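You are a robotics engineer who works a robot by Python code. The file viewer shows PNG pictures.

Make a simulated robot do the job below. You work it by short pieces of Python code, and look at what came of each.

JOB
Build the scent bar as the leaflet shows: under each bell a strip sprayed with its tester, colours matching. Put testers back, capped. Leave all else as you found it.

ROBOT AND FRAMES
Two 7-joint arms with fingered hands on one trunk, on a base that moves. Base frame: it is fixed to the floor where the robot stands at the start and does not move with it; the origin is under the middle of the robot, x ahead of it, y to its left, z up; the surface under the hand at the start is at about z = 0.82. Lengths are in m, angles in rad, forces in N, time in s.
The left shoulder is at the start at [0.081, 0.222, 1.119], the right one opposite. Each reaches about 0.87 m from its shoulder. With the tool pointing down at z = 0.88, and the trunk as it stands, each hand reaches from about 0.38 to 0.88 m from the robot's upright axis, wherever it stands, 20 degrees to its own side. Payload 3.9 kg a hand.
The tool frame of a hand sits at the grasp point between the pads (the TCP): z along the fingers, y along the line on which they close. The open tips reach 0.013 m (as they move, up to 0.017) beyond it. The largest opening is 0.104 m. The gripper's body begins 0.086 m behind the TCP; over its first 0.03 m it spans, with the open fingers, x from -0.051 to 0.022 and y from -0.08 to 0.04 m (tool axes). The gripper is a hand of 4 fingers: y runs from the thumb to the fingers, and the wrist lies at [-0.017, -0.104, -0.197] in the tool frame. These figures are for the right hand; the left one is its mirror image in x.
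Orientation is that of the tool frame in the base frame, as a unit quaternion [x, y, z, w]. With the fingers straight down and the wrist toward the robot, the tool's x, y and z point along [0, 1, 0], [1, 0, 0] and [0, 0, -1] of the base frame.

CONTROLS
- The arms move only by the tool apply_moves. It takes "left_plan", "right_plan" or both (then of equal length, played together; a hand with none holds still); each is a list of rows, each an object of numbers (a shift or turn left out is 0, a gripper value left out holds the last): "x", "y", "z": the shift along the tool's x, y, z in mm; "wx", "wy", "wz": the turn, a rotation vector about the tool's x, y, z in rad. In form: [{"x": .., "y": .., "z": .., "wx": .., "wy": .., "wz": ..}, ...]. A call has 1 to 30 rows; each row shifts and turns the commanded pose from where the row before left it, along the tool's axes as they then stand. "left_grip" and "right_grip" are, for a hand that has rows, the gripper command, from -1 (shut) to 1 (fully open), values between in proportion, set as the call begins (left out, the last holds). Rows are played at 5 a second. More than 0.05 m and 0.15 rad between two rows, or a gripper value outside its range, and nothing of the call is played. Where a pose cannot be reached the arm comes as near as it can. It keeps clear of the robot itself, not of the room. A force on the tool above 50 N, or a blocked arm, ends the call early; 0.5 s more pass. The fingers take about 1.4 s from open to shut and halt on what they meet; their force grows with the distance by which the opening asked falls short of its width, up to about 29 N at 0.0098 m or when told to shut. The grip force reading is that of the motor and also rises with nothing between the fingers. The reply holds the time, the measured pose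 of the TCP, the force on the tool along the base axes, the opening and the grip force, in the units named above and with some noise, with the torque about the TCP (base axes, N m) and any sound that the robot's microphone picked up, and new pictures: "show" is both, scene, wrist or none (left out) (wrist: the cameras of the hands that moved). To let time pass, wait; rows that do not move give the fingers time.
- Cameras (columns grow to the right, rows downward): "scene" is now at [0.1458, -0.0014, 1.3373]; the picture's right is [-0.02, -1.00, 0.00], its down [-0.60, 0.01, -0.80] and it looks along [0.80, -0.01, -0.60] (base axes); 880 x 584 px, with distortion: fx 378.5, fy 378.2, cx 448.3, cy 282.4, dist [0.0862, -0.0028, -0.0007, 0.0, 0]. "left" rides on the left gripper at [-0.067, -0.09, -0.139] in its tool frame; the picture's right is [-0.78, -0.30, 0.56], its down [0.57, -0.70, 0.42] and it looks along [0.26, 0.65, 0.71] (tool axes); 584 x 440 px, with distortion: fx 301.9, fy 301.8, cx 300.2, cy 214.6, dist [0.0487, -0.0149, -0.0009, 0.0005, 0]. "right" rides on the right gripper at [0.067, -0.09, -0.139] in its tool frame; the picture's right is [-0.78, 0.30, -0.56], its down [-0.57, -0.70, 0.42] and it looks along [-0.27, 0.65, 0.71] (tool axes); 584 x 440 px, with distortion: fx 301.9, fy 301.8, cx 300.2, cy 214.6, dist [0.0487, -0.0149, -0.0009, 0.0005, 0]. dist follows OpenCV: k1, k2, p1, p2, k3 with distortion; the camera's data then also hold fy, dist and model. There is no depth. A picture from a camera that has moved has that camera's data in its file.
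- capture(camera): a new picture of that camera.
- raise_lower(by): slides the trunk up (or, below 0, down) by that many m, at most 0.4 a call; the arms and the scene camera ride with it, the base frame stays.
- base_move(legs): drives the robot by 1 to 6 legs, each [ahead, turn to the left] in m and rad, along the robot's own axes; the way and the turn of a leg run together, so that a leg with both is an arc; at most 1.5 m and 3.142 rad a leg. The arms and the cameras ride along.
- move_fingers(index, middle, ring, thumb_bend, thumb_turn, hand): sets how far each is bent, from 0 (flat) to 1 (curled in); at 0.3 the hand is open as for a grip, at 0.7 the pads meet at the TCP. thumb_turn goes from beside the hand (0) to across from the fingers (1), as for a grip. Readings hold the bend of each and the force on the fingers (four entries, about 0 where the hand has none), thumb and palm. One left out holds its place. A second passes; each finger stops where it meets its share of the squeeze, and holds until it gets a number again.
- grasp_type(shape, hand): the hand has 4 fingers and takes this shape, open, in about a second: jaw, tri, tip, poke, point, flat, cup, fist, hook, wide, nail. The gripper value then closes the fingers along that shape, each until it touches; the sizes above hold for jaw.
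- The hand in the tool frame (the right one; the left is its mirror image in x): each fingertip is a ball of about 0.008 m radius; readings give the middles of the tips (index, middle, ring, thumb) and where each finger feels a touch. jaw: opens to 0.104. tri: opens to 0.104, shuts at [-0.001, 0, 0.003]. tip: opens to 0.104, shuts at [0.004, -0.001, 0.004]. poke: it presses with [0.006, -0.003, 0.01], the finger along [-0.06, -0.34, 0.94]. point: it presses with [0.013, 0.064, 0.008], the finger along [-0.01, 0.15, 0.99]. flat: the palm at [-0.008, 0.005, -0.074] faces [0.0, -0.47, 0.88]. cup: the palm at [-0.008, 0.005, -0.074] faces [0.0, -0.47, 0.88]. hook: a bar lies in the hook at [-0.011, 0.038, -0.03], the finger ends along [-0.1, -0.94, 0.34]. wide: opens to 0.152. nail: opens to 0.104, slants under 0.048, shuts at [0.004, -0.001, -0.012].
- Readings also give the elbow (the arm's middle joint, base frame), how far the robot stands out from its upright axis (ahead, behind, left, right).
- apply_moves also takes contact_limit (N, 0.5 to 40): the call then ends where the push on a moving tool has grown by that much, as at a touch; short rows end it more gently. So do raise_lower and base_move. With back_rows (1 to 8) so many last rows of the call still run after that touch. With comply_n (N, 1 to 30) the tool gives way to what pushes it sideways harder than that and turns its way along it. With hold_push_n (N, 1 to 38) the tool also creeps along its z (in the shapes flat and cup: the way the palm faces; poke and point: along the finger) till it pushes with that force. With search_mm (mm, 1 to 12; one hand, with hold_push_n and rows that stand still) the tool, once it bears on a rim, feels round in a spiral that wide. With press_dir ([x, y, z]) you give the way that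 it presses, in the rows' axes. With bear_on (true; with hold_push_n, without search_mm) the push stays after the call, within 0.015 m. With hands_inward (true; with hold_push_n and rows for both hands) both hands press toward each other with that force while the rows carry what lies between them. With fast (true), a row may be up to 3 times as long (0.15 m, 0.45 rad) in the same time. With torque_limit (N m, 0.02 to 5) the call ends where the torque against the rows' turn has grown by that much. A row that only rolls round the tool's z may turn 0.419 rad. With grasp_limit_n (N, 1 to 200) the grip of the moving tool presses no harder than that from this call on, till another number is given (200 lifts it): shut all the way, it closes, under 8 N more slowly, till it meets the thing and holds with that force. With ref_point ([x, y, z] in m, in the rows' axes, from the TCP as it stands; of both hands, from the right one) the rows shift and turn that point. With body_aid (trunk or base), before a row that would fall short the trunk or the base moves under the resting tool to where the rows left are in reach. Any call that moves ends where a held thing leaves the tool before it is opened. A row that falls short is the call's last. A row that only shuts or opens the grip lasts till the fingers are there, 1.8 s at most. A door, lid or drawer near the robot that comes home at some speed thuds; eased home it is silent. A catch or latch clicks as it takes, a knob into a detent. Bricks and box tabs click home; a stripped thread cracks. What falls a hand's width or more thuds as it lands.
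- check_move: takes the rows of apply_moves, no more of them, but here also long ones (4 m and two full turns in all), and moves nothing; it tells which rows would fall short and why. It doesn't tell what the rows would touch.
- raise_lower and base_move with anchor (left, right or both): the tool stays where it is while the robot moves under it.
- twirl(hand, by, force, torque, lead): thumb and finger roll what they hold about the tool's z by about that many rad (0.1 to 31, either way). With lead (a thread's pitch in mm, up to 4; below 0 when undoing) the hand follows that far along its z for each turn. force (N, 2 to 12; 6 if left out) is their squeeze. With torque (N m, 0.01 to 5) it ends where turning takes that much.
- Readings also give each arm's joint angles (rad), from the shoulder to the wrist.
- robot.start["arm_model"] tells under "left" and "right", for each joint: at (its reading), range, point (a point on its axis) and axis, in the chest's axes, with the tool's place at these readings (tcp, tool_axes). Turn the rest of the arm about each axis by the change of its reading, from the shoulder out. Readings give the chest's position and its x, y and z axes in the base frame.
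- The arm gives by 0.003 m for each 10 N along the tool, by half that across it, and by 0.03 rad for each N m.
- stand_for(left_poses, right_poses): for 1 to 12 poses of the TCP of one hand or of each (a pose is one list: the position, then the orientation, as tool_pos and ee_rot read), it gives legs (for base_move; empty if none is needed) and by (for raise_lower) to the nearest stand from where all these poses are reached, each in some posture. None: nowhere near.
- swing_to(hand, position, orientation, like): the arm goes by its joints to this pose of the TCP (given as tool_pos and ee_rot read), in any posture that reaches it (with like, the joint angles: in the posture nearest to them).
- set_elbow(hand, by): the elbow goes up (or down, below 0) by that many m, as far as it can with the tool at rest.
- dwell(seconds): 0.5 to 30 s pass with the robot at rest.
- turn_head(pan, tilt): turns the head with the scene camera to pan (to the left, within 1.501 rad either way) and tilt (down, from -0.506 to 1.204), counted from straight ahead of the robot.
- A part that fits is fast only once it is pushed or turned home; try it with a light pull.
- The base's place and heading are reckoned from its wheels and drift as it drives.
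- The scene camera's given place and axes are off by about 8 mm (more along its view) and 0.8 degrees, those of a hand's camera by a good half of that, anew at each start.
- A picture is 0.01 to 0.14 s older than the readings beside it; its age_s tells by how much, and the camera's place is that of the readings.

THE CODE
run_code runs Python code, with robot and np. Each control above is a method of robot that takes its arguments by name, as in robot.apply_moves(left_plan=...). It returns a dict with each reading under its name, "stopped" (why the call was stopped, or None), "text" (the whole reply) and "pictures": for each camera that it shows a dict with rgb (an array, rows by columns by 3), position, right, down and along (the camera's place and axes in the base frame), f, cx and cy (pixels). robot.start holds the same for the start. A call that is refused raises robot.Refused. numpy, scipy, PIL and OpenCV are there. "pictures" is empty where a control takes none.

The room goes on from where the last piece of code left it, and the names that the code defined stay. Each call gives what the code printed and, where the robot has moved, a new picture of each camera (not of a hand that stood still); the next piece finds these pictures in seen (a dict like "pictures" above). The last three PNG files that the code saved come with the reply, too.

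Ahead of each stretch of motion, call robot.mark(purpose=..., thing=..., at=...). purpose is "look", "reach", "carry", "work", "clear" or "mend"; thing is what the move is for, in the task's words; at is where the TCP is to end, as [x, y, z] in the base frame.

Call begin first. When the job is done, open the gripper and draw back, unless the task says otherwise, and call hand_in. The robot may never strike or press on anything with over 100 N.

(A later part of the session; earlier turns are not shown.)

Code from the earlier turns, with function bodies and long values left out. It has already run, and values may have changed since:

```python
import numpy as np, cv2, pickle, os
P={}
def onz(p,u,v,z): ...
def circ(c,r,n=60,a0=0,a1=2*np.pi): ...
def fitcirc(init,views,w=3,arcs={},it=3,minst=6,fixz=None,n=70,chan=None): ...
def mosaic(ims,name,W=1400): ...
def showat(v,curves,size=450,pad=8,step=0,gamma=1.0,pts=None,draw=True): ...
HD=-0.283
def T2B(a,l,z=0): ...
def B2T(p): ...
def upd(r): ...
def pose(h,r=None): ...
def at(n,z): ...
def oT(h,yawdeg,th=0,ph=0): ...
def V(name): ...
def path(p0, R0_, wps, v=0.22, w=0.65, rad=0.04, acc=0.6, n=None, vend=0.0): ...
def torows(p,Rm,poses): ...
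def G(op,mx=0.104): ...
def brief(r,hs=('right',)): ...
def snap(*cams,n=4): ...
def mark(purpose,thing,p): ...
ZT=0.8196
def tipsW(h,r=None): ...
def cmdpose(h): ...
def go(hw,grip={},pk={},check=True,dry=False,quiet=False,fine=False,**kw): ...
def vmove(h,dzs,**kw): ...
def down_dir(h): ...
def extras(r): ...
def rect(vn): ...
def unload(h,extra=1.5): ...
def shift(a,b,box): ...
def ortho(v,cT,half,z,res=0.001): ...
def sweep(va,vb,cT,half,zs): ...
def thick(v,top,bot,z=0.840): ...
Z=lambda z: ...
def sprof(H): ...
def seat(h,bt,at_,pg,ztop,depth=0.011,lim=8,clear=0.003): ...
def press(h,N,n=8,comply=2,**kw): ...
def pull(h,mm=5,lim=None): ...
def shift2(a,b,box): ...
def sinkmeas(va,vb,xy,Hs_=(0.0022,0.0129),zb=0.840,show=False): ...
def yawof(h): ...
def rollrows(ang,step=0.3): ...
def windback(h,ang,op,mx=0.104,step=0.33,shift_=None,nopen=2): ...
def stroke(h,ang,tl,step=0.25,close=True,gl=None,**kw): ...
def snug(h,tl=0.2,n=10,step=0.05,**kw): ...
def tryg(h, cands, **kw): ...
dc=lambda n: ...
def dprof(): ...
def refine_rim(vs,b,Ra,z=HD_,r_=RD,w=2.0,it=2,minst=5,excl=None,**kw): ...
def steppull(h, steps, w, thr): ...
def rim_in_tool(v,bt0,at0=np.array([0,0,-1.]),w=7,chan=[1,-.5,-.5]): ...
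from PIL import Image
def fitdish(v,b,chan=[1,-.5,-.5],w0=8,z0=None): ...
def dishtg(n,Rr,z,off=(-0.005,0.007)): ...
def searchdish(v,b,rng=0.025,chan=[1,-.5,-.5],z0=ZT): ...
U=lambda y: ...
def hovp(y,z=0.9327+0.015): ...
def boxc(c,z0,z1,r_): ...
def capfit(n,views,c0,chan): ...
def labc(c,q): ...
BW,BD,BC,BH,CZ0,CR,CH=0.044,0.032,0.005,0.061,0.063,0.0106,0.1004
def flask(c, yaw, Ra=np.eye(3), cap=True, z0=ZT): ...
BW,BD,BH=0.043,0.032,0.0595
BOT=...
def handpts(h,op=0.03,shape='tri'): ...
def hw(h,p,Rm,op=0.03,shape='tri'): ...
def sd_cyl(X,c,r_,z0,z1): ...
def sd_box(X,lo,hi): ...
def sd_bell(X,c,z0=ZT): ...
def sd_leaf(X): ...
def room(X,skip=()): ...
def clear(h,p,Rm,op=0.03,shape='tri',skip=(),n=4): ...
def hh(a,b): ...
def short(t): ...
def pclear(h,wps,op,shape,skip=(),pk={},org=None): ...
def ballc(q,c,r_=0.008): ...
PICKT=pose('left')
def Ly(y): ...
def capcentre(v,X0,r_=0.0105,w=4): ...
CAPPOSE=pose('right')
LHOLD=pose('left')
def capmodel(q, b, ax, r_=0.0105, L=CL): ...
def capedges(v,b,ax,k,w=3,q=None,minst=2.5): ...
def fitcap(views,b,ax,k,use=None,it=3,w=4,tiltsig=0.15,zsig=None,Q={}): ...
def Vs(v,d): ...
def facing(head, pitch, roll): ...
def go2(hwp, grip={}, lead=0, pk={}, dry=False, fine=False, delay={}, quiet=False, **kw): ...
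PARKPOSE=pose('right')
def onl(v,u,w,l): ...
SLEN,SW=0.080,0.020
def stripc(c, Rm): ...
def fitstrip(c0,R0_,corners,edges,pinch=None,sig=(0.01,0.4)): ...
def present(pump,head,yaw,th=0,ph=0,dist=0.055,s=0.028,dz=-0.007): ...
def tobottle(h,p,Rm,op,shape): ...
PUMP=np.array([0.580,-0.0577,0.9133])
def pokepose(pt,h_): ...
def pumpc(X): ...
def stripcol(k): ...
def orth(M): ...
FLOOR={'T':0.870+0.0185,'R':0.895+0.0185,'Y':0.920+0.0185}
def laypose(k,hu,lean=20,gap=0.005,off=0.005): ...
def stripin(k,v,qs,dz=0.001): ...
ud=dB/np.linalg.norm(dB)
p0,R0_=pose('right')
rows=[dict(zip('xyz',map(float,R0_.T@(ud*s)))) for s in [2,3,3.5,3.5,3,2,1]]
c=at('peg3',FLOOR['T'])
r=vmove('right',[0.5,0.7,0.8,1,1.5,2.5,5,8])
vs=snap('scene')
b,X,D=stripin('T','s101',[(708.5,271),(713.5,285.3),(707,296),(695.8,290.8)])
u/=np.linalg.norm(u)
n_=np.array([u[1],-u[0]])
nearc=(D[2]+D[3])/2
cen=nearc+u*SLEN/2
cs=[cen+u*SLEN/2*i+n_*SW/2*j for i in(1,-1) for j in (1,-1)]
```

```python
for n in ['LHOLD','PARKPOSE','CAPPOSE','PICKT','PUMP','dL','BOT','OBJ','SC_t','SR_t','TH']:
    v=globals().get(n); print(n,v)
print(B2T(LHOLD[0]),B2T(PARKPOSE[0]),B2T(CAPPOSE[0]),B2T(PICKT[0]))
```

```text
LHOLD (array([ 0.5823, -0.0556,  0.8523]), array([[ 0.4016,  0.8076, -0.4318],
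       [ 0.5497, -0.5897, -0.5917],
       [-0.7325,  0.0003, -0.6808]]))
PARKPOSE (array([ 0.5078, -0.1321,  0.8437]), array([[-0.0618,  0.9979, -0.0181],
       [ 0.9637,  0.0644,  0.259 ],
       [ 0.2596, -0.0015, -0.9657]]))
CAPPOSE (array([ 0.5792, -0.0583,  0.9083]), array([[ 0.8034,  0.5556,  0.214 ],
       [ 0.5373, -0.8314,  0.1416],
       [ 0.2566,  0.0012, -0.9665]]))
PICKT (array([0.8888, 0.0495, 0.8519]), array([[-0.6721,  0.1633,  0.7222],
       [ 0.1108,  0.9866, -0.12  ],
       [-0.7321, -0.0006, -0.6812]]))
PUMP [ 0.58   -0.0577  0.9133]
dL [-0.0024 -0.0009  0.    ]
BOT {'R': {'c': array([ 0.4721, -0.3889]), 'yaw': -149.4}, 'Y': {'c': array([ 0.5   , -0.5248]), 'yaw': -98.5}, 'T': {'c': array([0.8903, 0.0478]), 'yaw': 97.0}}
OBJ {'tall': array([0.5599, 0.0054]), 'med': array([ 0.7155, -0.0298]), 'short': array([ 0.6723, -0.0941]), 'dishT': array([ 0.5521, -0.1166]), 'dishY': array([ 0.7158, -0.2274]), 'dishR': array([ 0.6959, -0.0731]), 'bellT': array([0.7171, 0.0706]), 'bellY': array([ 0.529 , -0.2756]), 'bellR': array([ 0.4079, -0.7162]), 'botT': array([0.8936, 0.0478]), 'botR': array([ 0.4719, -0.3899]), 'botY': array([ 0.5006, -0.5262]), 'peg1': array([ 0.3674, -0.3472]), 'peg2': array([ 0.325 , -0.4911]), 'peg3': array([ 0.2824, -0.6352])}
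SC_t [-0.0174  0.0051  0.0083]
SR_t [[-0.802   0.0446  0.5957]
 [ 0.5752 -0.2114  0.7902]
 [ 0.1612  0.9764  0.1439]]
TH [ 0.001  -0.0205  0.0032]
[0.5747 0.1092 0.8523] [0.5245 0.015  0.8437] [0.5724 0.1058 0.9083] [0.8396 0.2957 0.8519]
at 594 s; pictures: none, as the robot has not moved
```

```python
BOT0={k:dict(c=BOT[k]['c'].copy(),yaw=BOT[k]['yaw']) for k in BOT}
capB=T2B(0.527,0.017,ZT)
for yaw in (20,0,-20,-40):
    Rm=oT('right',yaw,15); p=capB+[0,0,0.0205]-Rm@np.array([-0.001,0,0.0035])
    print(yaw,B2T(p),clear('right',p,Rm,0.046,'tri'),hh(('right',p,Rm,0.046,'tri'),('left',*LHOLD,0.04,'tri')),hh(('right',p+[0,0,0.09],Rm,0.104,'tri'),('left',*pose('left'),0.104,'tri')))
Rc=oT('right',-40,15); pc=capB+[0,0,0.0205]-Rc@np.array([-0.001,0,0.0035])
w=[(T2B(0.355,-0.55,1.02),None),(T2B(0.43,-0.2,1.03),oT('right',-10,8,-5)),(pc+T2B(-0.005,-0.02,0.085),Rc)]
go({'right':w},dry=True)
print(pclear('right',w,0.1,'flat'))
```

```text
20 [0.527  0.0171 0.8437] [('table', 10), ('rack', 39), ('bellY', 39), ('dishR', 76)] (54, 7, 9) (85, 8, 9)
0 [0.527  0.0171 0.8437] [('table', 10), ('bellY', 30), ('rack', 33), ('dishR', 106)] (62, 8, 9) (98, 8, 9)
-20 [0.527  0.0171 0.8437] [('table', 10), ('bellY', 29), ('rack', 33), ('board', 118)] (72, 8, 9) (117, 9, 9)
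-40 [0.527  0.017  0.8437] [('table', 10), ('rack', 38), ('bellY', 38), ('board', 112)] (53, 64, 64) (98, 64, 64)
DRY 18 right hand would fall short: row 12, 13, 14, 15, 16, 17, 18 (row 12: joint 2, 4, 7 at its end (1 is at the shoulder); short by 0.022 m and 0.052 rad; another posture of the arm reaches the last pose; with body_aid the robot looks for a place from which the rows are in reach)
[('dishT', 10), ('bellY', 41), ('dishY', 53), ('board', 66)]
at 594 s; pictures: scene
```

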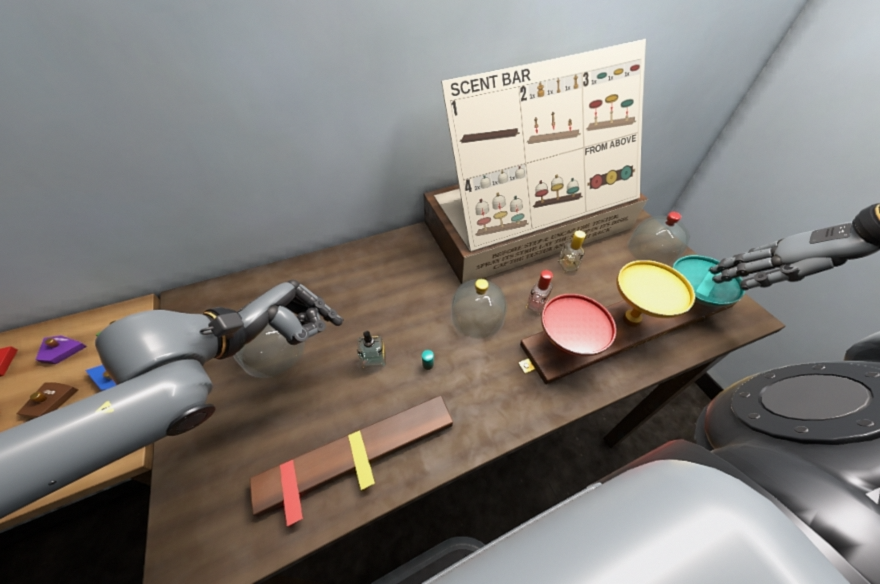

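```python
def longchk(h,wps,org=None):
    o=org or cmdpose(h); ps=path(*o,wps,n=30)
    r=robot.check_move(**{h+'_plan':torows(*o,ps)}); return r['text'].split('\n')[0][:170]
for yaw in (20,0,-20,-40):
  for (am,zm,ym) in ((0.43,1.03,25),(0.50,1.03,25),(0.55,1.02,15)):
    Rc=oT('right',yaw,15); pc=capB+[0,0,0.0205]-Rc@np.array([-0.001,0,0.0035])
    w=[(T2B(0.37,-0.55,1.02),None),(T2B(am,-0.2,zm),oT('right',ym,8,-5)),(pc+T2B(-0.005,-0.02,0.085),Rc),(pc,Rc),(pc+[0,0,0.09],Rc),(CAPPOSE[0]+[0,0,0.04],CAPPOSE[1]),CAPPOSE]
    print(yaw,am,longchk('right',w))
```

```text
20 0.43 right hand would fall short: row 17, 18, 25, 26, 27, 28, 29, 30 (row 17: joint 1, 7 at its end (1 is at the shoulder); short by 0.012 m and 0.017 rad; another posture of 
20 0.5 right hand would fall short: row 17, 18, 25, 26, 27, 28, 29, 30 (row 17: joint 1, 7 at its end (1 is at the shoulder); short by 0.013 m and 0.017 rad; another posture of 
20 0.55 right hand would fall short: row 17, 18, 25, 26, 27, 28, 29, 30 (row 17: joint 1, 7 at its end (1 is at the shoulder); short by 0.012 m and 0.017 rad; another posture of 
0 0.43 right hand would fall short: row 19, 20, 25, 26, 27, 28, 29, 30 (row 19: joint 1, 2 at its end (1 is at the shoulder); short by 0.007 m and 0.0 rad; another posture of th
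0 0.5 every row is in reach
0 0.55 right hand would fall short: row 20, 25, 26, 27, 28, 29, 30 (row 20: joint 1, 2 at its end (1 is at the shoulder); short by 0.04 m and 0.0 rad; another posture of the arm
-20 0.43 right hand would fall short: row 21, 22, 23, 27, 28, 29, 30 (row 21: joint 1, 2 at its end (1 is at the shoulder); short by 0.011 m and 0.017 rad; another posture of the 
-20 0.5 right hand would fall short: row 21, 22, 23, 27, 28, 29, 30 (row 21: joint 1, 2 at its end (1 is at the shoulder); short by 0.005 m and 0.017 rad; another posture of the 
-20 0.55 every row is in reach
-40 0.43 right hand would fall short: row 19, 20, 21, 24, 25, 26, 28, 29, 30 (row 19: joint 2, 4 at its end (1 is at the shoulder); short by 0.023 m and 0.122 rad; another posture
-40 0.5 right hand would fall short: row 22, 23, 24, 25, 26, 27, 28, 29, 30 (row 22: joint 1, 2 at its end (1 is at the shoulder); short by 0.021 m and 0.087 rad; another posture
-40 0.55 every row is in reach
at 594 s; pictures: scene
```

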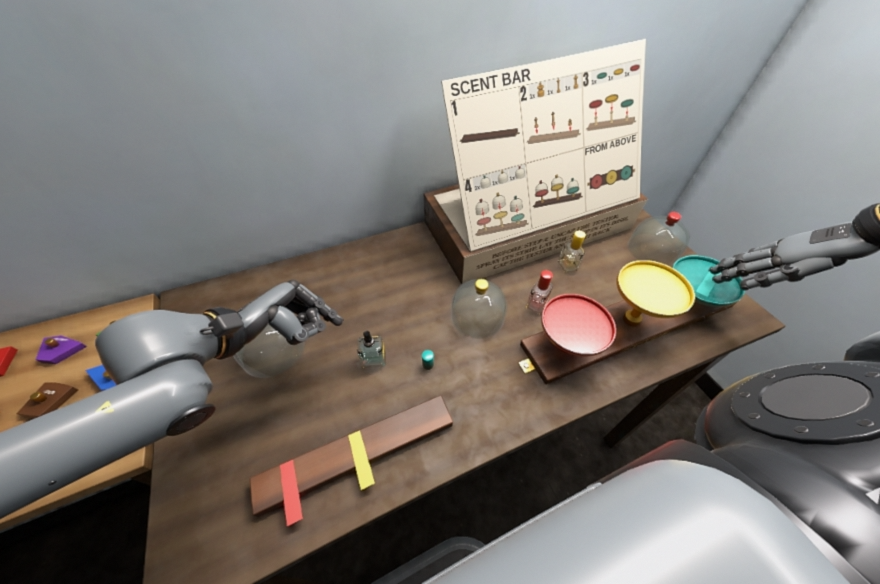

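```python
for yaw in (20,0,-20,-30,-40,-50):
    Rm=oT('right',yaw,15); p=np.r_[PUMP[:2],0.904]-Rm@np.array([-0.001,0,0.0035])
    print(yaw,hh(('right',p,Rm,0.02,'tri'),('left',*LHOLD,0.04,'tri')),hh(('right',p,Rm,0.046,'tri'),('left',*LHOLD,0.04,'tri')))
yaw=-40; Rc=oT('right',yaw,15); pc=capB+[0,0,0.0205]-Rc@np.array([-0.001,0,0.0035])
w=[(T2B(0.37,-0.55,1.02),None),(T2B(0.55,-0.2,1.02),oT('right',15,8,-5)),(pc+T2B(-0.005,-0.02,0.085),Rc)]
o=cmdpose('right'); ps=path(*o,w); r=robot.check_move(right_plan=torows(*o,ps)); print(len(ps),r['text'])
print([(j['range']) for j in robot.start['arm_model']['right']['joints']] if 'joints' in robot.start['arm_model']['right'] else robot.start['arm_model']['right'])
```

```text
20 (10, 8, 1) (-2, 9, 2)
0 (10, 9, 2) (0, 9, 3)
-20 (11, 9, 3) (7, 9, 4)
-30 (13, 9, 3) (10, 9, 4)
-40 (15, 64, 64) (14, 40, 33)
-50 (12, 58, 64) (10, 40, 33)
21 every row is in reach
right fingertips at the last pose, as now bent (base frame): [[0.562, -0.222, 0.956], [0.546, -0.245, 0.945], [0.518, -0.25, 0.938], [0.555, -0.18, 0.984]]
{'at': [0.54646, 0.16476, -0.20839, 2.09963, 0.0836, -1.96105, 0.40701], 'range': [[-1.15192, 2.96706], [-0.40143, 2.56563], [-2.56563, 2.56563], [0.03491, 2.51327], [-2.86234, 2.86234], [-2.00713, 2.00713], [-3.00197, 3.00197]], 'point': [[0.0698, -0.1536, 0.0001], [0.0805, -0.2222, 0.0029], [0.1252, -0.2327, -0.0707], [0.2539, -0.2468, -0.2291], [0.3285, -0.2047, -0.1553], [0.4521, -0.1764, 0.0482], [0.4852, -0.1764, 0.0043]], 'axis': [[-0.0001, -0.9554, 0.2955], [-0.8543, -0.1535, -0.4966], [0.5151, -0.1214, -0.8485], [0.2452, -0.9277, 0.2816], [0.4493, 0.3661, 0.8149], [0.3161, -0.9183, 0.2383], [0.6018, 0.0, -0.7986]], 'slides': [False, False, False, False, False, False, False], 'tcp': [0.5565, -0.1596, -0.1483], 'tool_axes':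 [[0.0, 1.0, 0.0], [1.0, 0.0, 0.0], [0.0, 0.0, -1.0]]}
at 594 s; pictures: scene
```

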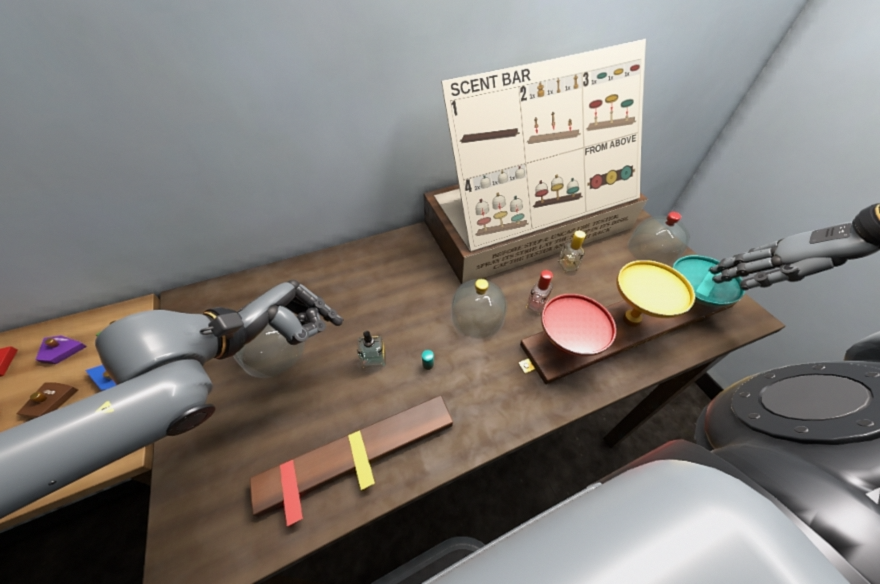

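```python
print(pclear('right',w,0.1,'flat'),pclear('right',w,0.104,'jaw'))
print(clear('right',*w[-1],0.104,'tri'),clear('left',*pose('left'),0.104,'tri',skip=('botT',)))
mark('reach','teal cap',pc)
r=go({'right':w})
r=upd(robot.grasp_type(shape='tri',hand='right'))
mark('reach','teal tester',LHOLD[0])
r=upd(robot.grasp_type(shape='tri',hand='left')); brief(r,['right','left'])
vs=snap('scene','right','left')
```

```text
[('dishT', 11), ('bellY', 32), ('dishY', 49), ('board', 67)] [('dishT', 10), ('bellY', 10), ('dishY', 48), ('board', 67)]
[('bellY', 41), ('rack', 80), ('table', 95), ('dishR', 118)] [('bellT', 54), ('table', 110), ('rack', 125), ('bellY', 205)]
21 rows
right T [ 0.5232 -0.0021  0.9281] B [ 0.5018 -0.1481  0.9281] F [0.5, -0.2, -1.1] M [-0.02, -0.02, 0.01] op 0.0962 gf 0.1 ff [0.0, 0.1, 0.0, 0.1, 0.1, 0.1]
   q [0.101, 0.908, -0.887, 2.412, -0.08, -1.627, 1.916] elbowT [ 0.21   -0.2756  1.0713] z [ 0.2175  0.1442 -0.9654] tips [[0.017, 0.0948, -0.0244], [-0.0116, 0.1063, -0.0198], [-0.0378, 0.0944, -0.0195], [0.0411, 0.056, -0.0463]]
t 600.1 stopped None chest z 1.2607 {"right joints allow a turn about the tool's z of": [0.524, -6.283]}
right T [ 0.5231 -0.0024  0.928 ] B [ 0.5016 -0.1484  0.928 ] F [-0.2, -0.4, -0.3] M [0.01, 0.02, 0.04] op 0.0939 gf 0.2 ff [0.0, 0.1, 0.0, 0.1, 0.0, 0.1]
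   q [0.101, 0.909, -0.885, 2.412, -0.079, -1.625, 1.915] elbowT [ 0.2117 -0.2749  1.0722] z [ 0.2162  0.1418 -0.966 ] tips [[0.0119, 0.0591, 0.0025], [-0.0105, 0.0594, 0.0039], [-0.0294, -0.0078, -0.0538], [-0.0003, -0.0602, 0.0006]]
left T [0.5913 0.1499 0.9476] B [ 0.6096 -0.0212  0.9476] F [-0.7, 0.3, -0.3] M [0.0, 0.01, -0.01] op 0.0918 gf 0.2 ff [0.0, 0.0, 0.0, 0.0, 0.0, 0.1]
   q [0.819, 1.066, -1.335, 2.035, 0.843, -0.262, 1.323] elbowT [0.3449 0.6002 1.1772] z [-0.4331 -0.5921 -0.6796] tips [[-0.0121, 0.0533, 0.0042], [0.0109, 0.0535, 0.0047], [0.0306, -0.0065, -0.0537], [-0.0008, -0.0561, 0.0025]]
t 601.9 stopped None chest z 1.2607 {}
views ['s102', 'r102', 'l102']
at 605 s; pictures: scene, right, left
```

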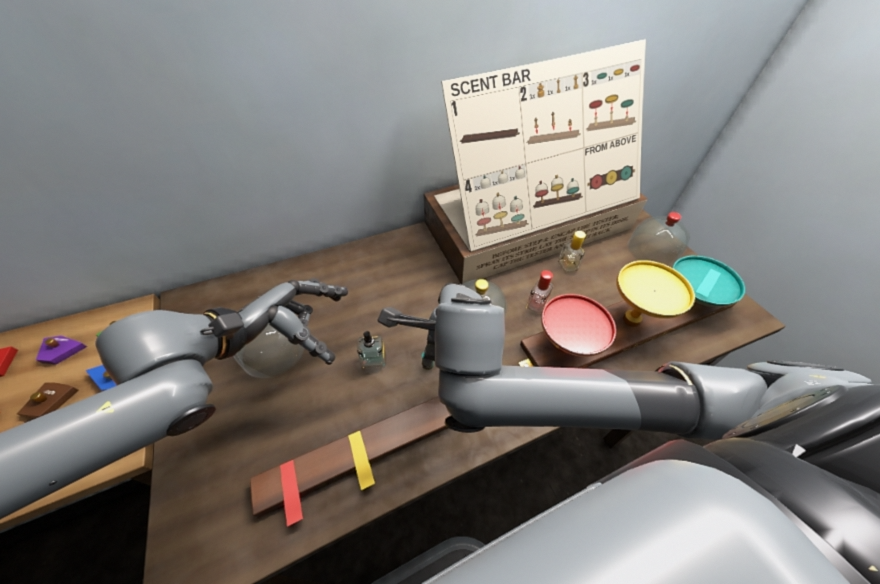

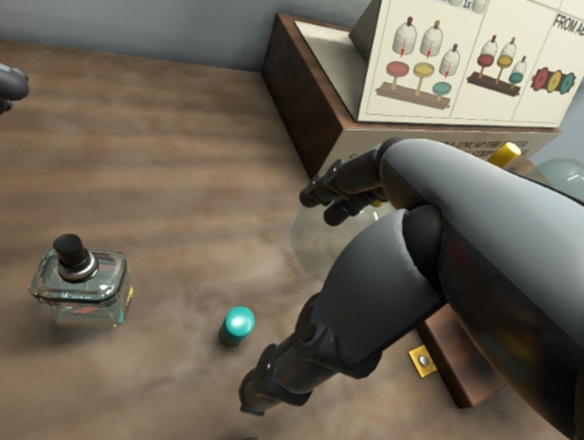

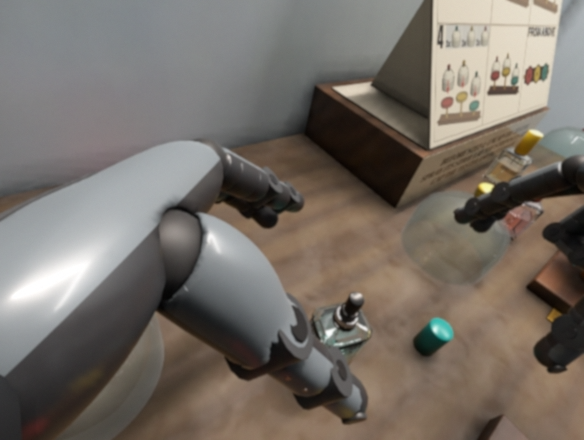

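```python
print(CR,CH,CZ0,BD,BW,BH)
ctop=capB+[0,0,0.037]
def ccirc(v,X,r_,w=4,**k):
    q=fitcirc([*X,r_],[v],w=w,n=60,fixz=X[2],**k); return q['init']
res={}
for v in ('r102','l102'):
    a=ccirc(v,ctop,0.0102); b=ccirc(v,PUMP,0.0055,w=3); res[v]=(a,b); print(v,'cap',B2T(a[:3]),a[3],'pump',B2T(b[:3]),b[3])
print(B2T(PUMP))
ims=[]
for v in ('r102','l102'):
    a,b=res[v]
    ims.append(showat(v,[circ(a[:3],a[3]),circ(a[:3]-[0,0,0.037],0.0102)],size=340,pad=10))
    ims.append(showat(v,[circ(b[:3],b[3]),circ(PUMP,0.0055)],size=340,pad=18,gamma=0.6))
for v in ('r102','l102','s102'):
    ims.append(showat(v,flask(PUMP[:2],HD+np.radians(-20),cap=False)+[circ(PUMP,0.0055)],size=450,pad=10))
mosaic(ims,'a.png')
b,X,D=stripin('T','s102',[(708.5,266.5),(720,270),(707,296),(695.8,290.8)])
mosaic([showat('s102',[circ(at('peg3',FLOOR['T']),0.066)],size=640,pad=8,step=10,draw=False)],'b.png')
```

```text
0.0106 0.1004 0.063 0.032 0.043 0.0595
r102 cap [0.5276 0.0191 0.8566] 0.008567106917698077 pump [0.5709 0.1053 0.9133] 0.005513202121778021
l102 cap [0.5246 0.0185 0.8566] 0.010287112770492097 pump [0.5731 0.1064 0.9133] 0.00483584185277933
[0.573  0.1066 0.9133]
s102 [ 0.2814 -0.6329  0.0585] [ 0.2812 -0.6309] [ 0.4462 -0.5273  0.87  ] 115
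s102 corners from dish centre [[0.0263, -0.037], [0.011, -0.0493], [-0.0274, 0.0237], [-0.0104, 0.0325]] radii [0.0454 0.0505 0.0362 0.0341] sides [0.0785 0.0197 0.0825 0.0191] centre [-0.0001 -0.0075]
at 605 s; pictures: a.png, b.png
```

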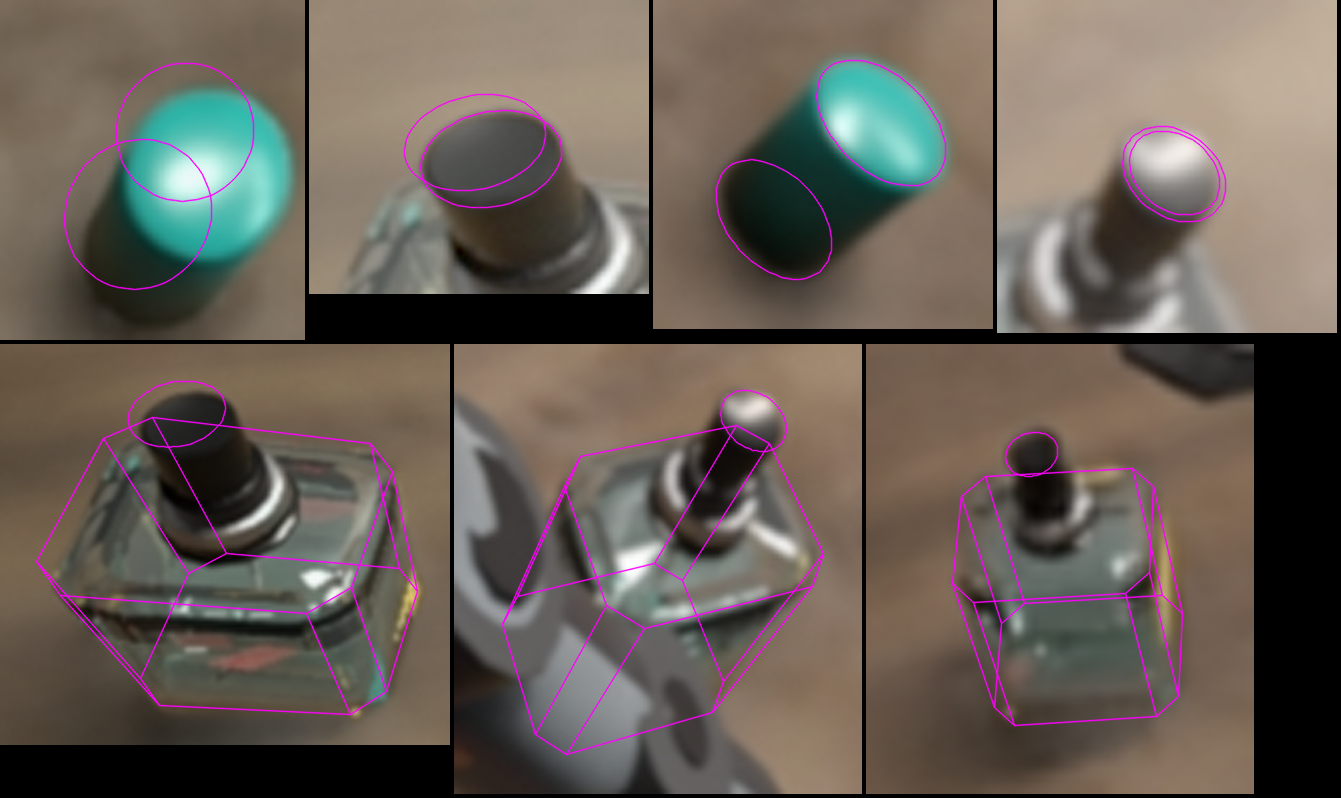

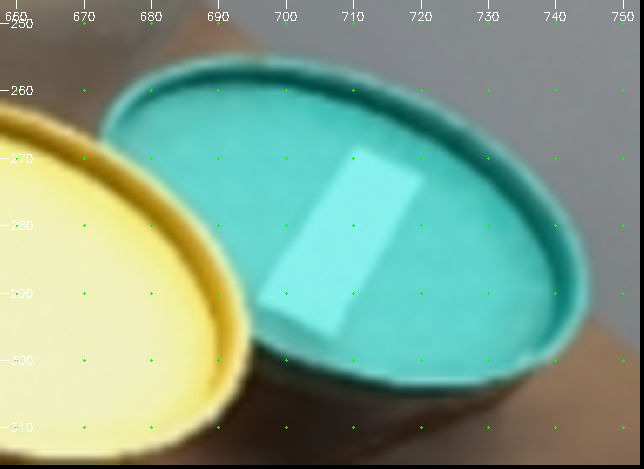

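```python
b,X,D=stripin('T','s102',[(710.3,268),(720.7,272.7),(707.3,296.3),(695.6,291)])
X0=onz(V('r102'),239.3,321.8,0.8566); a=ccirc('r102',X0,0.0102,w=3); print(B2T(a[:3]),a[3])
capR=a[:3].copy(); pumpR=res['r102'][1][:3].copy()
mosaic([showat('r102',[circ(a[:3],a[3]),circ(a[:3]-[0,0,0.037],0.0102)],size=400,pad=10)],'a.png')
print('rel R',B2T(pumpR-capR),'rel L',B2T(res['l102'][1][:3]-res['l102'][0][:3]))
```

```text
s102 [ 0.2814 -0.6329  0.0585] [ 0.2812 -0.6309] [ 0.4462 -0.5273  0.87  ] 115
s102 corners from dish centre [[0.022, -0.0369], [0.0053, -0.0448], [-0.0281, 0.0238], [-0.0106, 0.0332]] radii [0.043  0.0451 0.0368 0.0348] sides [0.0773 0.0185 0.0763 0.0199] centre [-0.0029 -0.0062]
[0.5219 0.0175 0.8566] 0.010208186998417655
rel R [0.049  0.0877 0.0567] rel L [0.0485 0.0879 0.0567]
at 605 s; pictures: a.png
```

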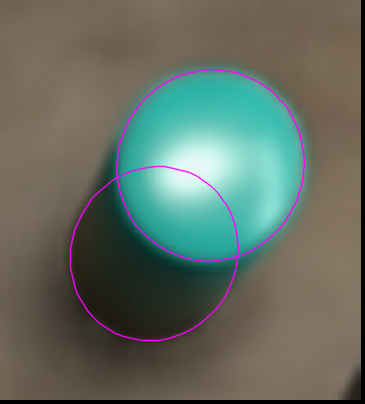

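```python
capB=T2B(0.5235,0.0177,ZT); Rc=oT('right',-40,15); pc=capB+[0,0,0.0205]-Rc@np.array([-0.001,0,0.0035])
wl=[(LHOLD[0]+T2B(0.008,0.022,0.035),LHOLD[1]),LHOLD]; wr=[(pc+[0,0,0.04],Rc),(pc,Rc)]
print(pclear('left',wl,0.06,'tri',skip=('botT',)),pclear('right',wr,0.046,'tri'))
mark('reach','teal tester and its cap',pc)
r=go2({'left':wl,'right':wr},grip={'left':G(0.06),'right':G(0.046)},fine=True,pk=dict(v=0.10,acc=0.3))
vs=snap('right','left','scene')
print([B2T(t) for t in tipsW('right')],[B2T(t) for t in tipsW('left')])
```

```text
[('table', 15), ('bellT', 32), ('rack', 77), ('bellY', 145)] [('table', 10), ('rack', 35), ('bellY', 41), ('board', 112)]
8 rows
left T [0.5733 0.1097 0.8519] B [ 0.5811 -0.0547  0.8519] F [0.1, 0.2, 1.0] M [-0.02, 0.02, 0.01] op 0.0596 gf 0.0 ff [0.1, 0.0, 0.0, 0.0, 0.0, 0.0]
   q [0.604, 0.791, -1.293, 1.798, 0.632, -0.25, 1.279] elbowT [0.3279 0.5559 1.0914] z [-0.4331 -0.5921 -0.6796] tips [[-0.0095, 0.037, 0.0039], [0.0106, 0.0375, 0.0042], [0.0306, -0.0065, -0.0537], [0.0003, -0.0394, 0.0034]]
right T [0.5229 0.0179 0.8443] B [ 0.5071 -0.1288  0.8443] F [0.0, 0.7, -0.1] M [0.01, -0.02, 0.02] op 0.0449 gf 0.1 ff [0.0, 0.0, 0.1, 0.1, 0.1, 0.1]
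   q [0.091, 0.817, -1.026, 2.173, -0.222, -1.464, 2.0] elbowT [ 0.2058 -0.2531  1.0467] z [ 0.2127  0.1444 -0.9664] tips [[0.0101, 0.0308, 0.004], [-0.0119, 0.0312, 0.0041], [-0.0294, -0.0078, -0.0538], [0.0002, -0.0318, 0.0032]]
t 607.1 stopped None chest z 1.2614 {"left joints allow a turn about the tool's z of": [2.094, -2.618], "right joints allow a turn about the tool's z of": [0.873, -6.283]}
views ['r103', 'l103', 's103']
[array([0.5535, 0.0066, 0.843 ]), array([ 0.5403, -0.01  ,  0.8373]), array([ 0.49  , -0.0097,  0.8887]), array([0.499 , 0.039 , 0.8412])] [array([0.6049, 0.0884, 0.8562]), array([0.6099, 0.1008, 0.8412]), array([0.5877, 0.1685, 0.8659]), array([0.5354, 0.121 , 0.8494])]
at 607 s; pictures: scene, right, left
```

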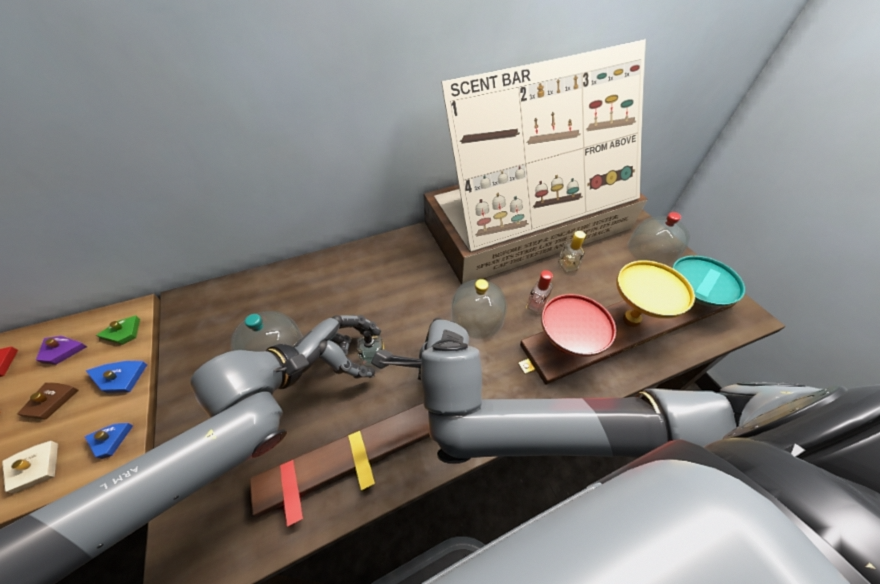

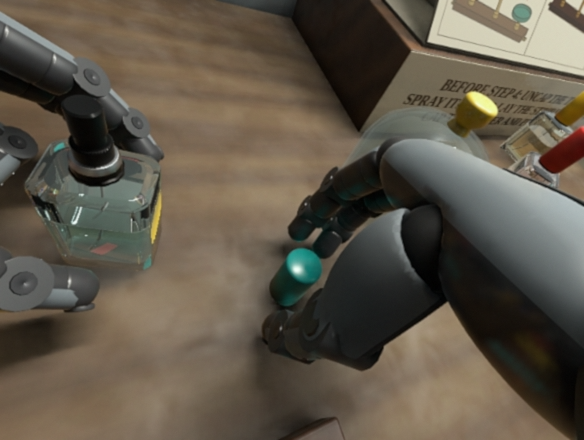

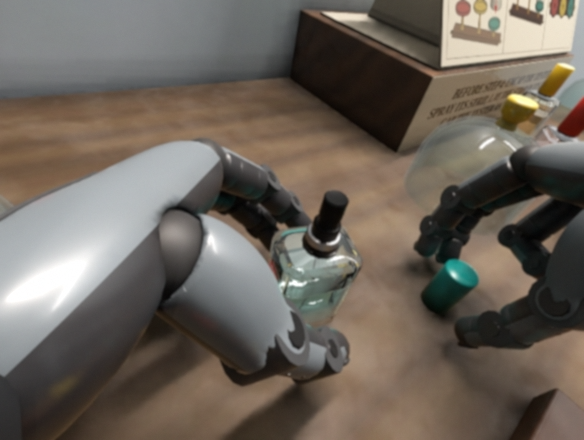

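```python
r=upd(robot.apply_moves(left_plan=[{'x':0.0}]*2,right_plan=[{'x':0.0}]*2,left_grip=-1,right_grip=-1,grasp_limit_n=22)); brief(r,['left','right']); extras(r)
vs=snap('right','left')
```

```text
left T [0.5728 0.1097 0.8519] B [ 0.5807 -0.0546  0.8519] F [-0.8, 0.5, 0.0] M [0.0, 0.0, -0.02] op 0.0243 gf 21.9 ff [11.3, 9.7, 0.0, 0.0, 21.2, 0.0]
   q [0.604, 0.791, -1.293, 1.798, 0.632, -0.251, 1.279] elbowT [0.3279 0.5559 1.0914] z [-0.4324 -0.5923 -0.6798] tips [[-0.0084, 0.0184, 0.0044], [0.0106, 0.0187, 0.0025], [0.0299, -0.0075, -0.0613], [-0.0001, -0.0232, 0.0026]]
right T [0.5231 0.0181 0.8447] B [ 0.5073 -0.1287  0.8447] F [0.4, 0.5, 0.1] M [0.02, -0.03, -0.01] op 0.0102 gf 18.3 ff [9.7, 8.4, 0.0, 0.1, 16.6, 0.0]
   q [0.091, 0.817, -1.026, 2.173, -0.222, -1.466, 2.0] elbowT [ 0.2058 -0.2531  1.0467] z [ 0.2127  0.1444 -0.9664] tips [[0.0087, 0.0127, 0.0059], [-0.0109, 0.0102, 0.0037], [-0.0307, -0.0068, -0.0605], [-0.0002, -0.0171, 0.0036]]
t 609.4 stopped None chest z 1.2614 {'left_mean force': [-0.04, 0.0, -0.07], 'left_touch': [[-0.0081, 0.0138, 0.0039], [0.011, 0.014, 0.0045], None, [0.0003, -0.0184, 0.0024]], 'right_mean force': [-0.02, -0.16, 0.16], 'right_touch': [[0.005, 0.0084, 0.0041], [-0.0072, 0.0076, 0.0059], None, [0.0005, -0.0119, 0.0029]], "left joints allow a turn about the tool's z of": [2.094, -2.618], "right joints allow a turn about the tool's z of": [0.873, -6.283]}
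[]
views ['r104', 'l104']
at 609 s; pictures: scene, right, left
```

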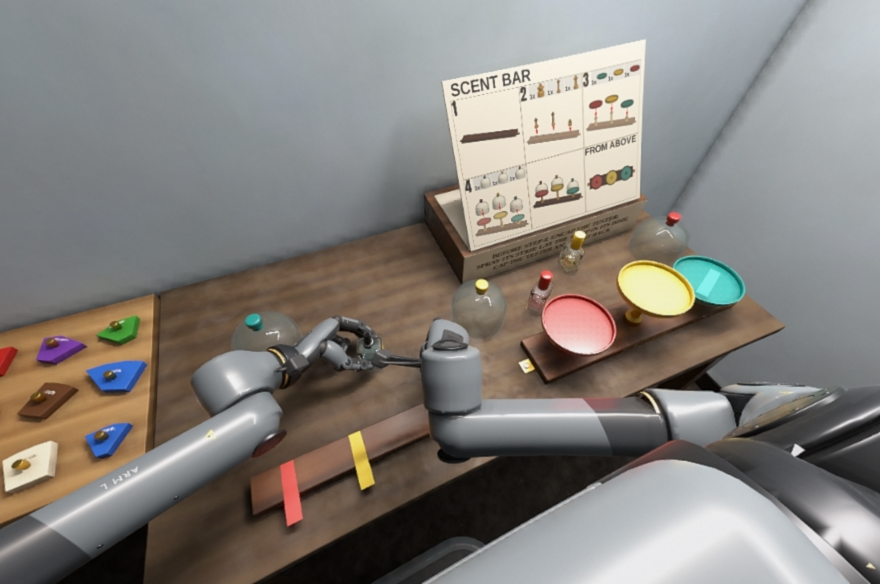

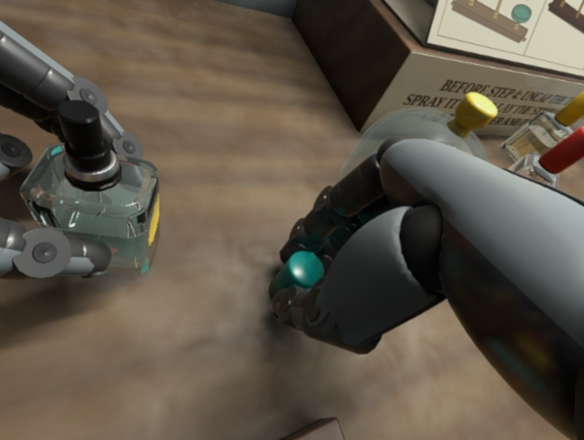

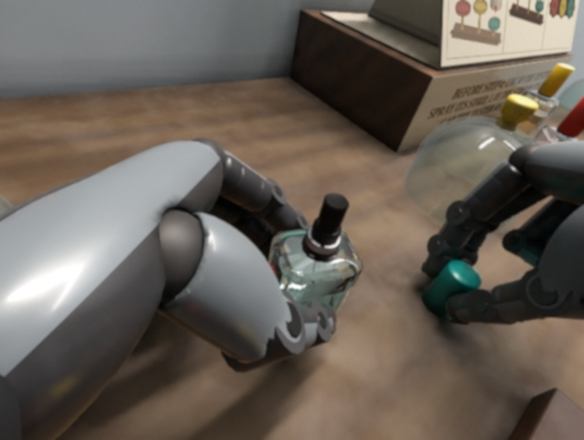

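```python
pm={}
for v,(u0,v0),(u1,v1) in (('r104',(78.5,110),(305,268)),('l104',(336.5,202),(462,273))):
    a=ccirc(v,onz(V(v),u0,v0,0.9133),0.0055,w=3); b=ccirc(v,onz(V(v),u1,v1,0.8566),0.0102,w=3); pm[v]=(a,b); print(v,'pump',B2T(a[:3]),a[3],'cap',B2T(b[:3]),b[3],'rel',B2T(a[:3]-b[:3]))
ims=[]
for v in pm:
    a,b=pm[v]; ims+=[showat(v,[circ(a[:3],a[3]),circ(a[:3]-[0,0,0.03],0.009)],size=340,pad=12,gamma=0.6),showat(v,[circ(b[:3],b[3]),circ(b[:3]-[0,0,0.037],0.0102)],size=340,pad=10,gamma=0.7)]
mosaic(ims,'a.png')
```

```text
r104 pump [0.5706 0.1066 0.9133] 0.00493087984953393 cap [0.521  0.0169 0.8566] 0.010018960527403314 rel [0.0496 0.0897 0.0567]
l104 pump [0.5698 0.1097 0.9133] 0.0054763959595489345 cap [0.5218 0.019  0.8566] 0.009990108717509655 rel [0.0479 0.0907 0.0567]
at 609 s; pictures: a.png
```

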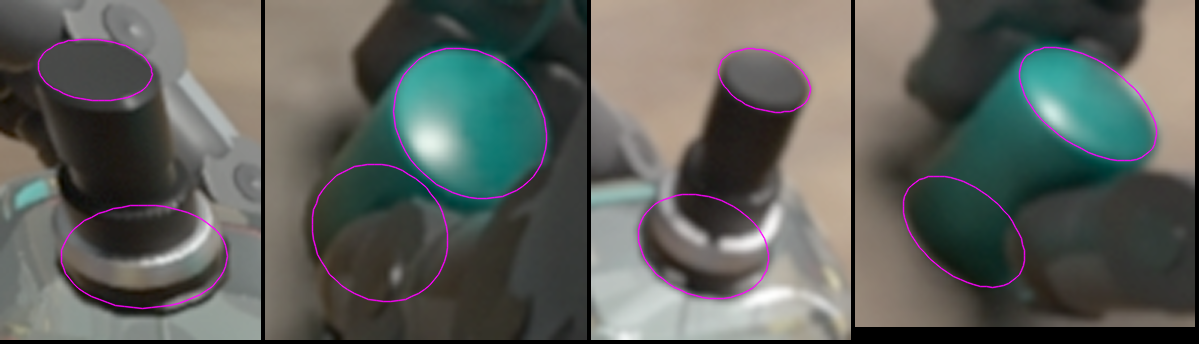

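```python
p0,R0_=pose('right'); GRIPZ=p0[2]-ZT
tgt=p0+T2B(0.0487,0.0900,0.9213-ZT)
w=[(p0+T2B(0.0,0.005,0.06),R0_),(p0+T2B(0.02,0.04,0.112),R0_),(tgt+[0,0,0.008],R0_),(tgt,R0_)]
ps=path(p0,R0_,w,n=30,rad=0.02); print(min(hh(('right',p,Rm,0.012,'tri'),('left',*pose('left'),0.025,'tri')) for p,Rm in ps))
cb=np.array([p-p0+np.r_[pm['r104'][1][:2],ZT] for p,Rm in ps]); d=np.linalg.norm(cb[:,:2]-pm['r104'][0][:2],axis=1); print([(round(a,3),round(b,3)) for a,b in zip(d,cb[:,2]) if a<0.05])
mark('carry','teal cap',tgt-[0,0,0.038])
r=go({'right':w},fine=True,pk=dict(v=0.15,rad=0.02,acc=0.4))
vs=snap('right','left','scene')
```

```text
(37, 9, 1)
[(np.float64(0.046), np.float64(0.93)), (np.float64(0.038), np.float64(0.931)), (np.float64(0.031), np.float64(0.931)), (np.float64(0.024), np.float64(0.93)), (np.float64(0.018), np.float64(0.93)), (np.float64(0.013), np.float64(0.929)), (np.float64(0.009), np.float64(0.929)), (np.float64(0.005), np.float64(0.928)), (np.float64(0.002), np.float64(0.927)), (np.float64(0.001), np.float64(0.925)), (np.float64(0.001), np.float64(0.923)), (np.float64(0.001), np.float64(0.922)), (np.float64(0.001), np.float64(0.921))]
9 rows
right T [0.5729 0.1062 0.9469] B [ 0.5798 -0.058   0.9469] F [0.1, 0.0, -1.1] M [-0.01, -0.05, 0.0] op 0.0096 gf 22.0 ff [12.4, 10.6, 0.1, 0.0, 20.0, 0.0]
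   q [0.417, 0.532, -1.012, 2.149, -0.061, -1.831, 1.899] elbowT [ 0.3006 -0.1746  1.0325] z [ 0.2095  0.1429 -0.9673] tips [[0.0076, 0.0109, 0.0035], [-0.0109, 0.0102, 0.0037], [-0.0298, -0.004, -0.0656], [0.0002, -0.0179, 0.0022]]
t 611.7 stopped None chest z 1.261 {'left_touch': [[-0.0089, 0.0143, 0.0049], [0.0106, 0.0133, 0.0035], None, [-0.0011, -0.0177, 0.0034]], 'right_touch': [[0.0045, 0.0064, 0.0036], [-0.0062, 0.0066, 0.0058], None, [-0.0006, -0.0129, 0.0032]], "right joints allow a turn about the tool's z of": [0.349, -1.92]}
views ['r105', 'l105', 's105']
at 612 s; pictures: scene, right
```

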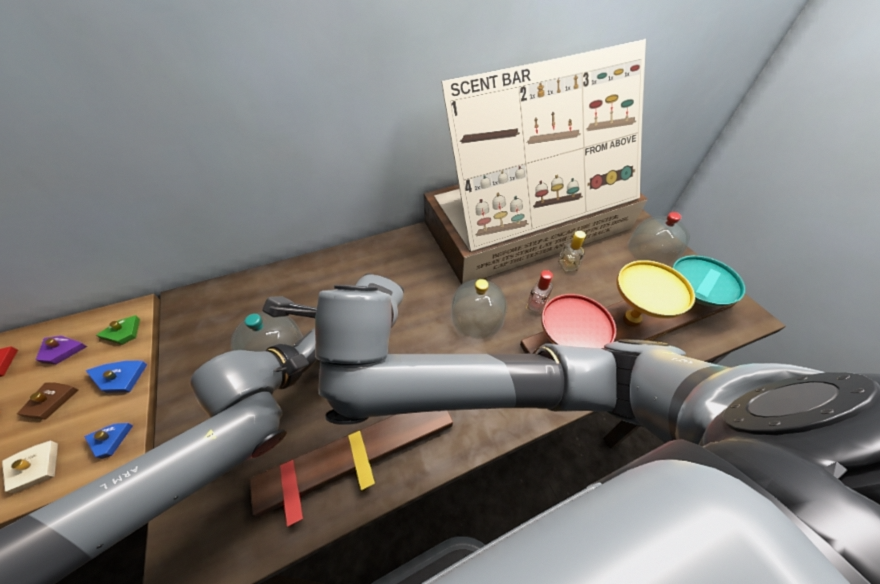

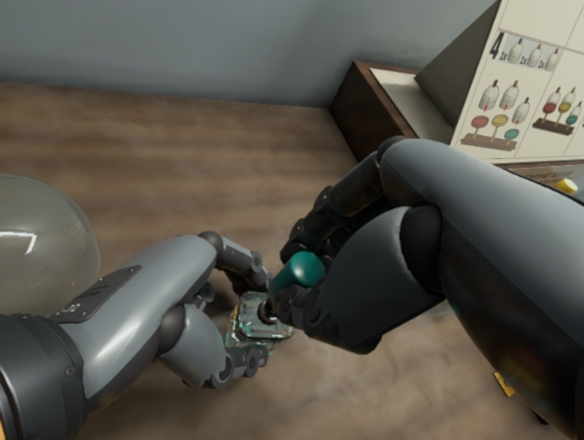

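```python
pL=pm['l104'][0][:3]; pR=pm['r104'][0][:3]
zb=pose('right')[0][2]-GRIPZ
def capw(c,zb): return [circ(np.r_[c[:2],zb],0.0102),circ(np.r_[c[:2],zb+0.037],0.0102)]
ims=[showat('l105',capw(pL,zb)+[circ(pL,0.0055),circ(pL-[0,0,0.03],0.009)],size=640,pad=25,gamma=0.6),showat('r105',capw(pR,zb)+[circ(pR,0.0055),circ(pR-[0,0,0.03],0.009)],size=640,pad=25,gamma=0.6)]
mosaic(ims,'a.png'); Image.fromarray(P['l105']['rgb']).save('b.png')
```

```text
at 612 s; pictures: a.png, b.png
```

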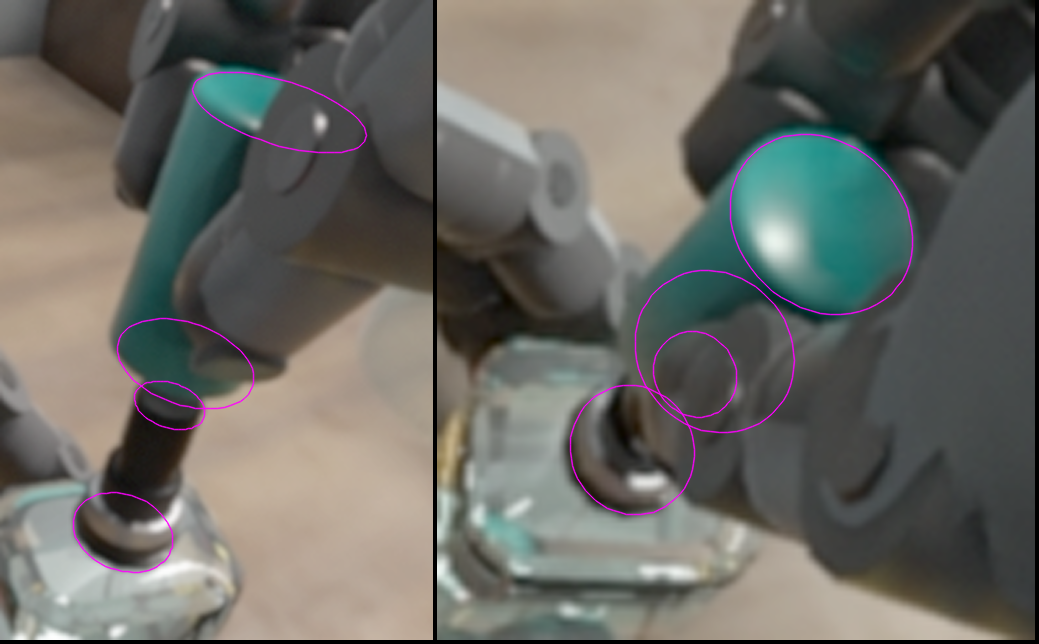

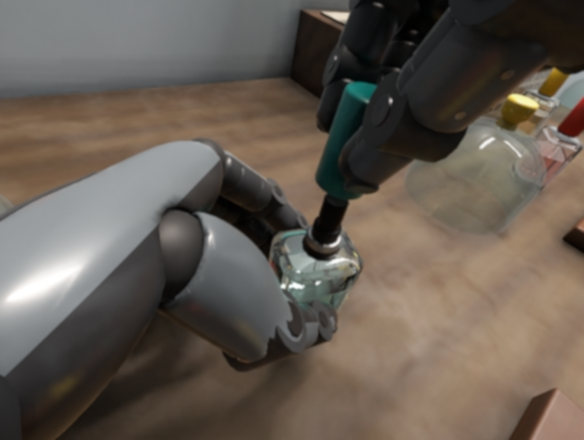

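```python
p0,R0_=pose('right'); zseat=0.883+GRIPZ
mark('work','teal cap',np.r_[p0[:2],zseat])
d=[T2B(-0.0006,-0.0006,-0.004),T2B(-0.0004,-0.0004,-0.005)]+[np.array([0,0,-0.005])]*5+[np.array([0,0,-0.003])]*2+[np.array([0,0,-0.002])]
rows=[dict(zip('xyz',map(float,R0_.T@x*1000))) for x in d]
r=upd(robot.apply_moves(right_plan=rows,contact_limit=6)); brief(r,['right','left']); extras(r)
print('cap bottom z',pose('right')[0][2]-GRIPZ)
vs=snap('left')
zb=pose('right')[0][2]-GRIPZ
mosaic([showat(vs[0],capw(pL,0.883)+[circ(pL-[0,0,0.03],0.009)],size=640,pad=25,gamma=0.6)],'a.png')
```

```text
right T [0.5703 0.107  0.9154] B [ 0.5775 -0.0565  0.9154] F [0.2, -0.1, 2.2] M [-0.04, 0.02, -0.04] op 0.0097 gf 22.2 ff [13.2, 10.6, 0.1, 0.0, 20.7, 0.0]
   q [0.387, 0.546, -1.052, 2.098, -0.094, -1.756, 1.936] elbowT [ 0.2932 -0.1805  1.0271] z [ 0.2129  0.1442 -0.9664] tips [[0.0076, 0.0109, 0.0035], [-0.0105, 0.0098, 0.0031], [-0.0298, -0.004, -0.0656], [0.0002, -0.0174, 0.0035]]
left T [0.5728 0.1096 0.8519] B [ 0.5806 -0.0547  0.8519] F [-0.1, -0.2, 0.0] M [0.0, -0.04, 0.03] op 0.0236 gf 22.4 ff [11.3, 10.3, 0.0, 0.0, 21.1, 0.1]
   q [0.604, 0.792, -1.292, 1.801, 0.632, -0.253, 1.281] elbowT [0.3278 0.5562 1.0866] z [-0.4331 -0.5921 -0.6796] tips [[-0.0084, 0.0184, 0.0044], [0.0108, 0.0191, 0.0046], [0.0301, -0.004, -0.0633], [0.0005, -0.0239, 0.0016]]
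t 613.9 stopped stopped in row 9 (right hand): the force on the tool changed by as much as was asked; the commanded pose now lies on the row's line, as far along as the tool got chest z 1.2616 {'left_touch': [[-0.0074, 0.0137, 0.0043], [0.0103, 0.014, 0.0042], None, [-0.0007, -0.0183, 0.0039]], 'right_touch': [[0.0052, 0.0069, 0.0034], [-0.0073, 0.0076, 0.007], None, [0.0002, -0.0121, 0.003]], "right joints allow a turn about the tool's z of": [0.349, -5.411], 'stopped in row 9 (right hand)': "the force on the tool changed by as much as was asked; the commanded pose now lies on the row's line, as far along as the tool got"}
["stopped in row 9 (right hand): the force on the tool changed by as much as was asked; the commanded pose now lies on the row's line, as far along as the tool got"]
cap bottom z 0.8903
views ['l106']
at 614 s; pictures: scene, right, a.png
```

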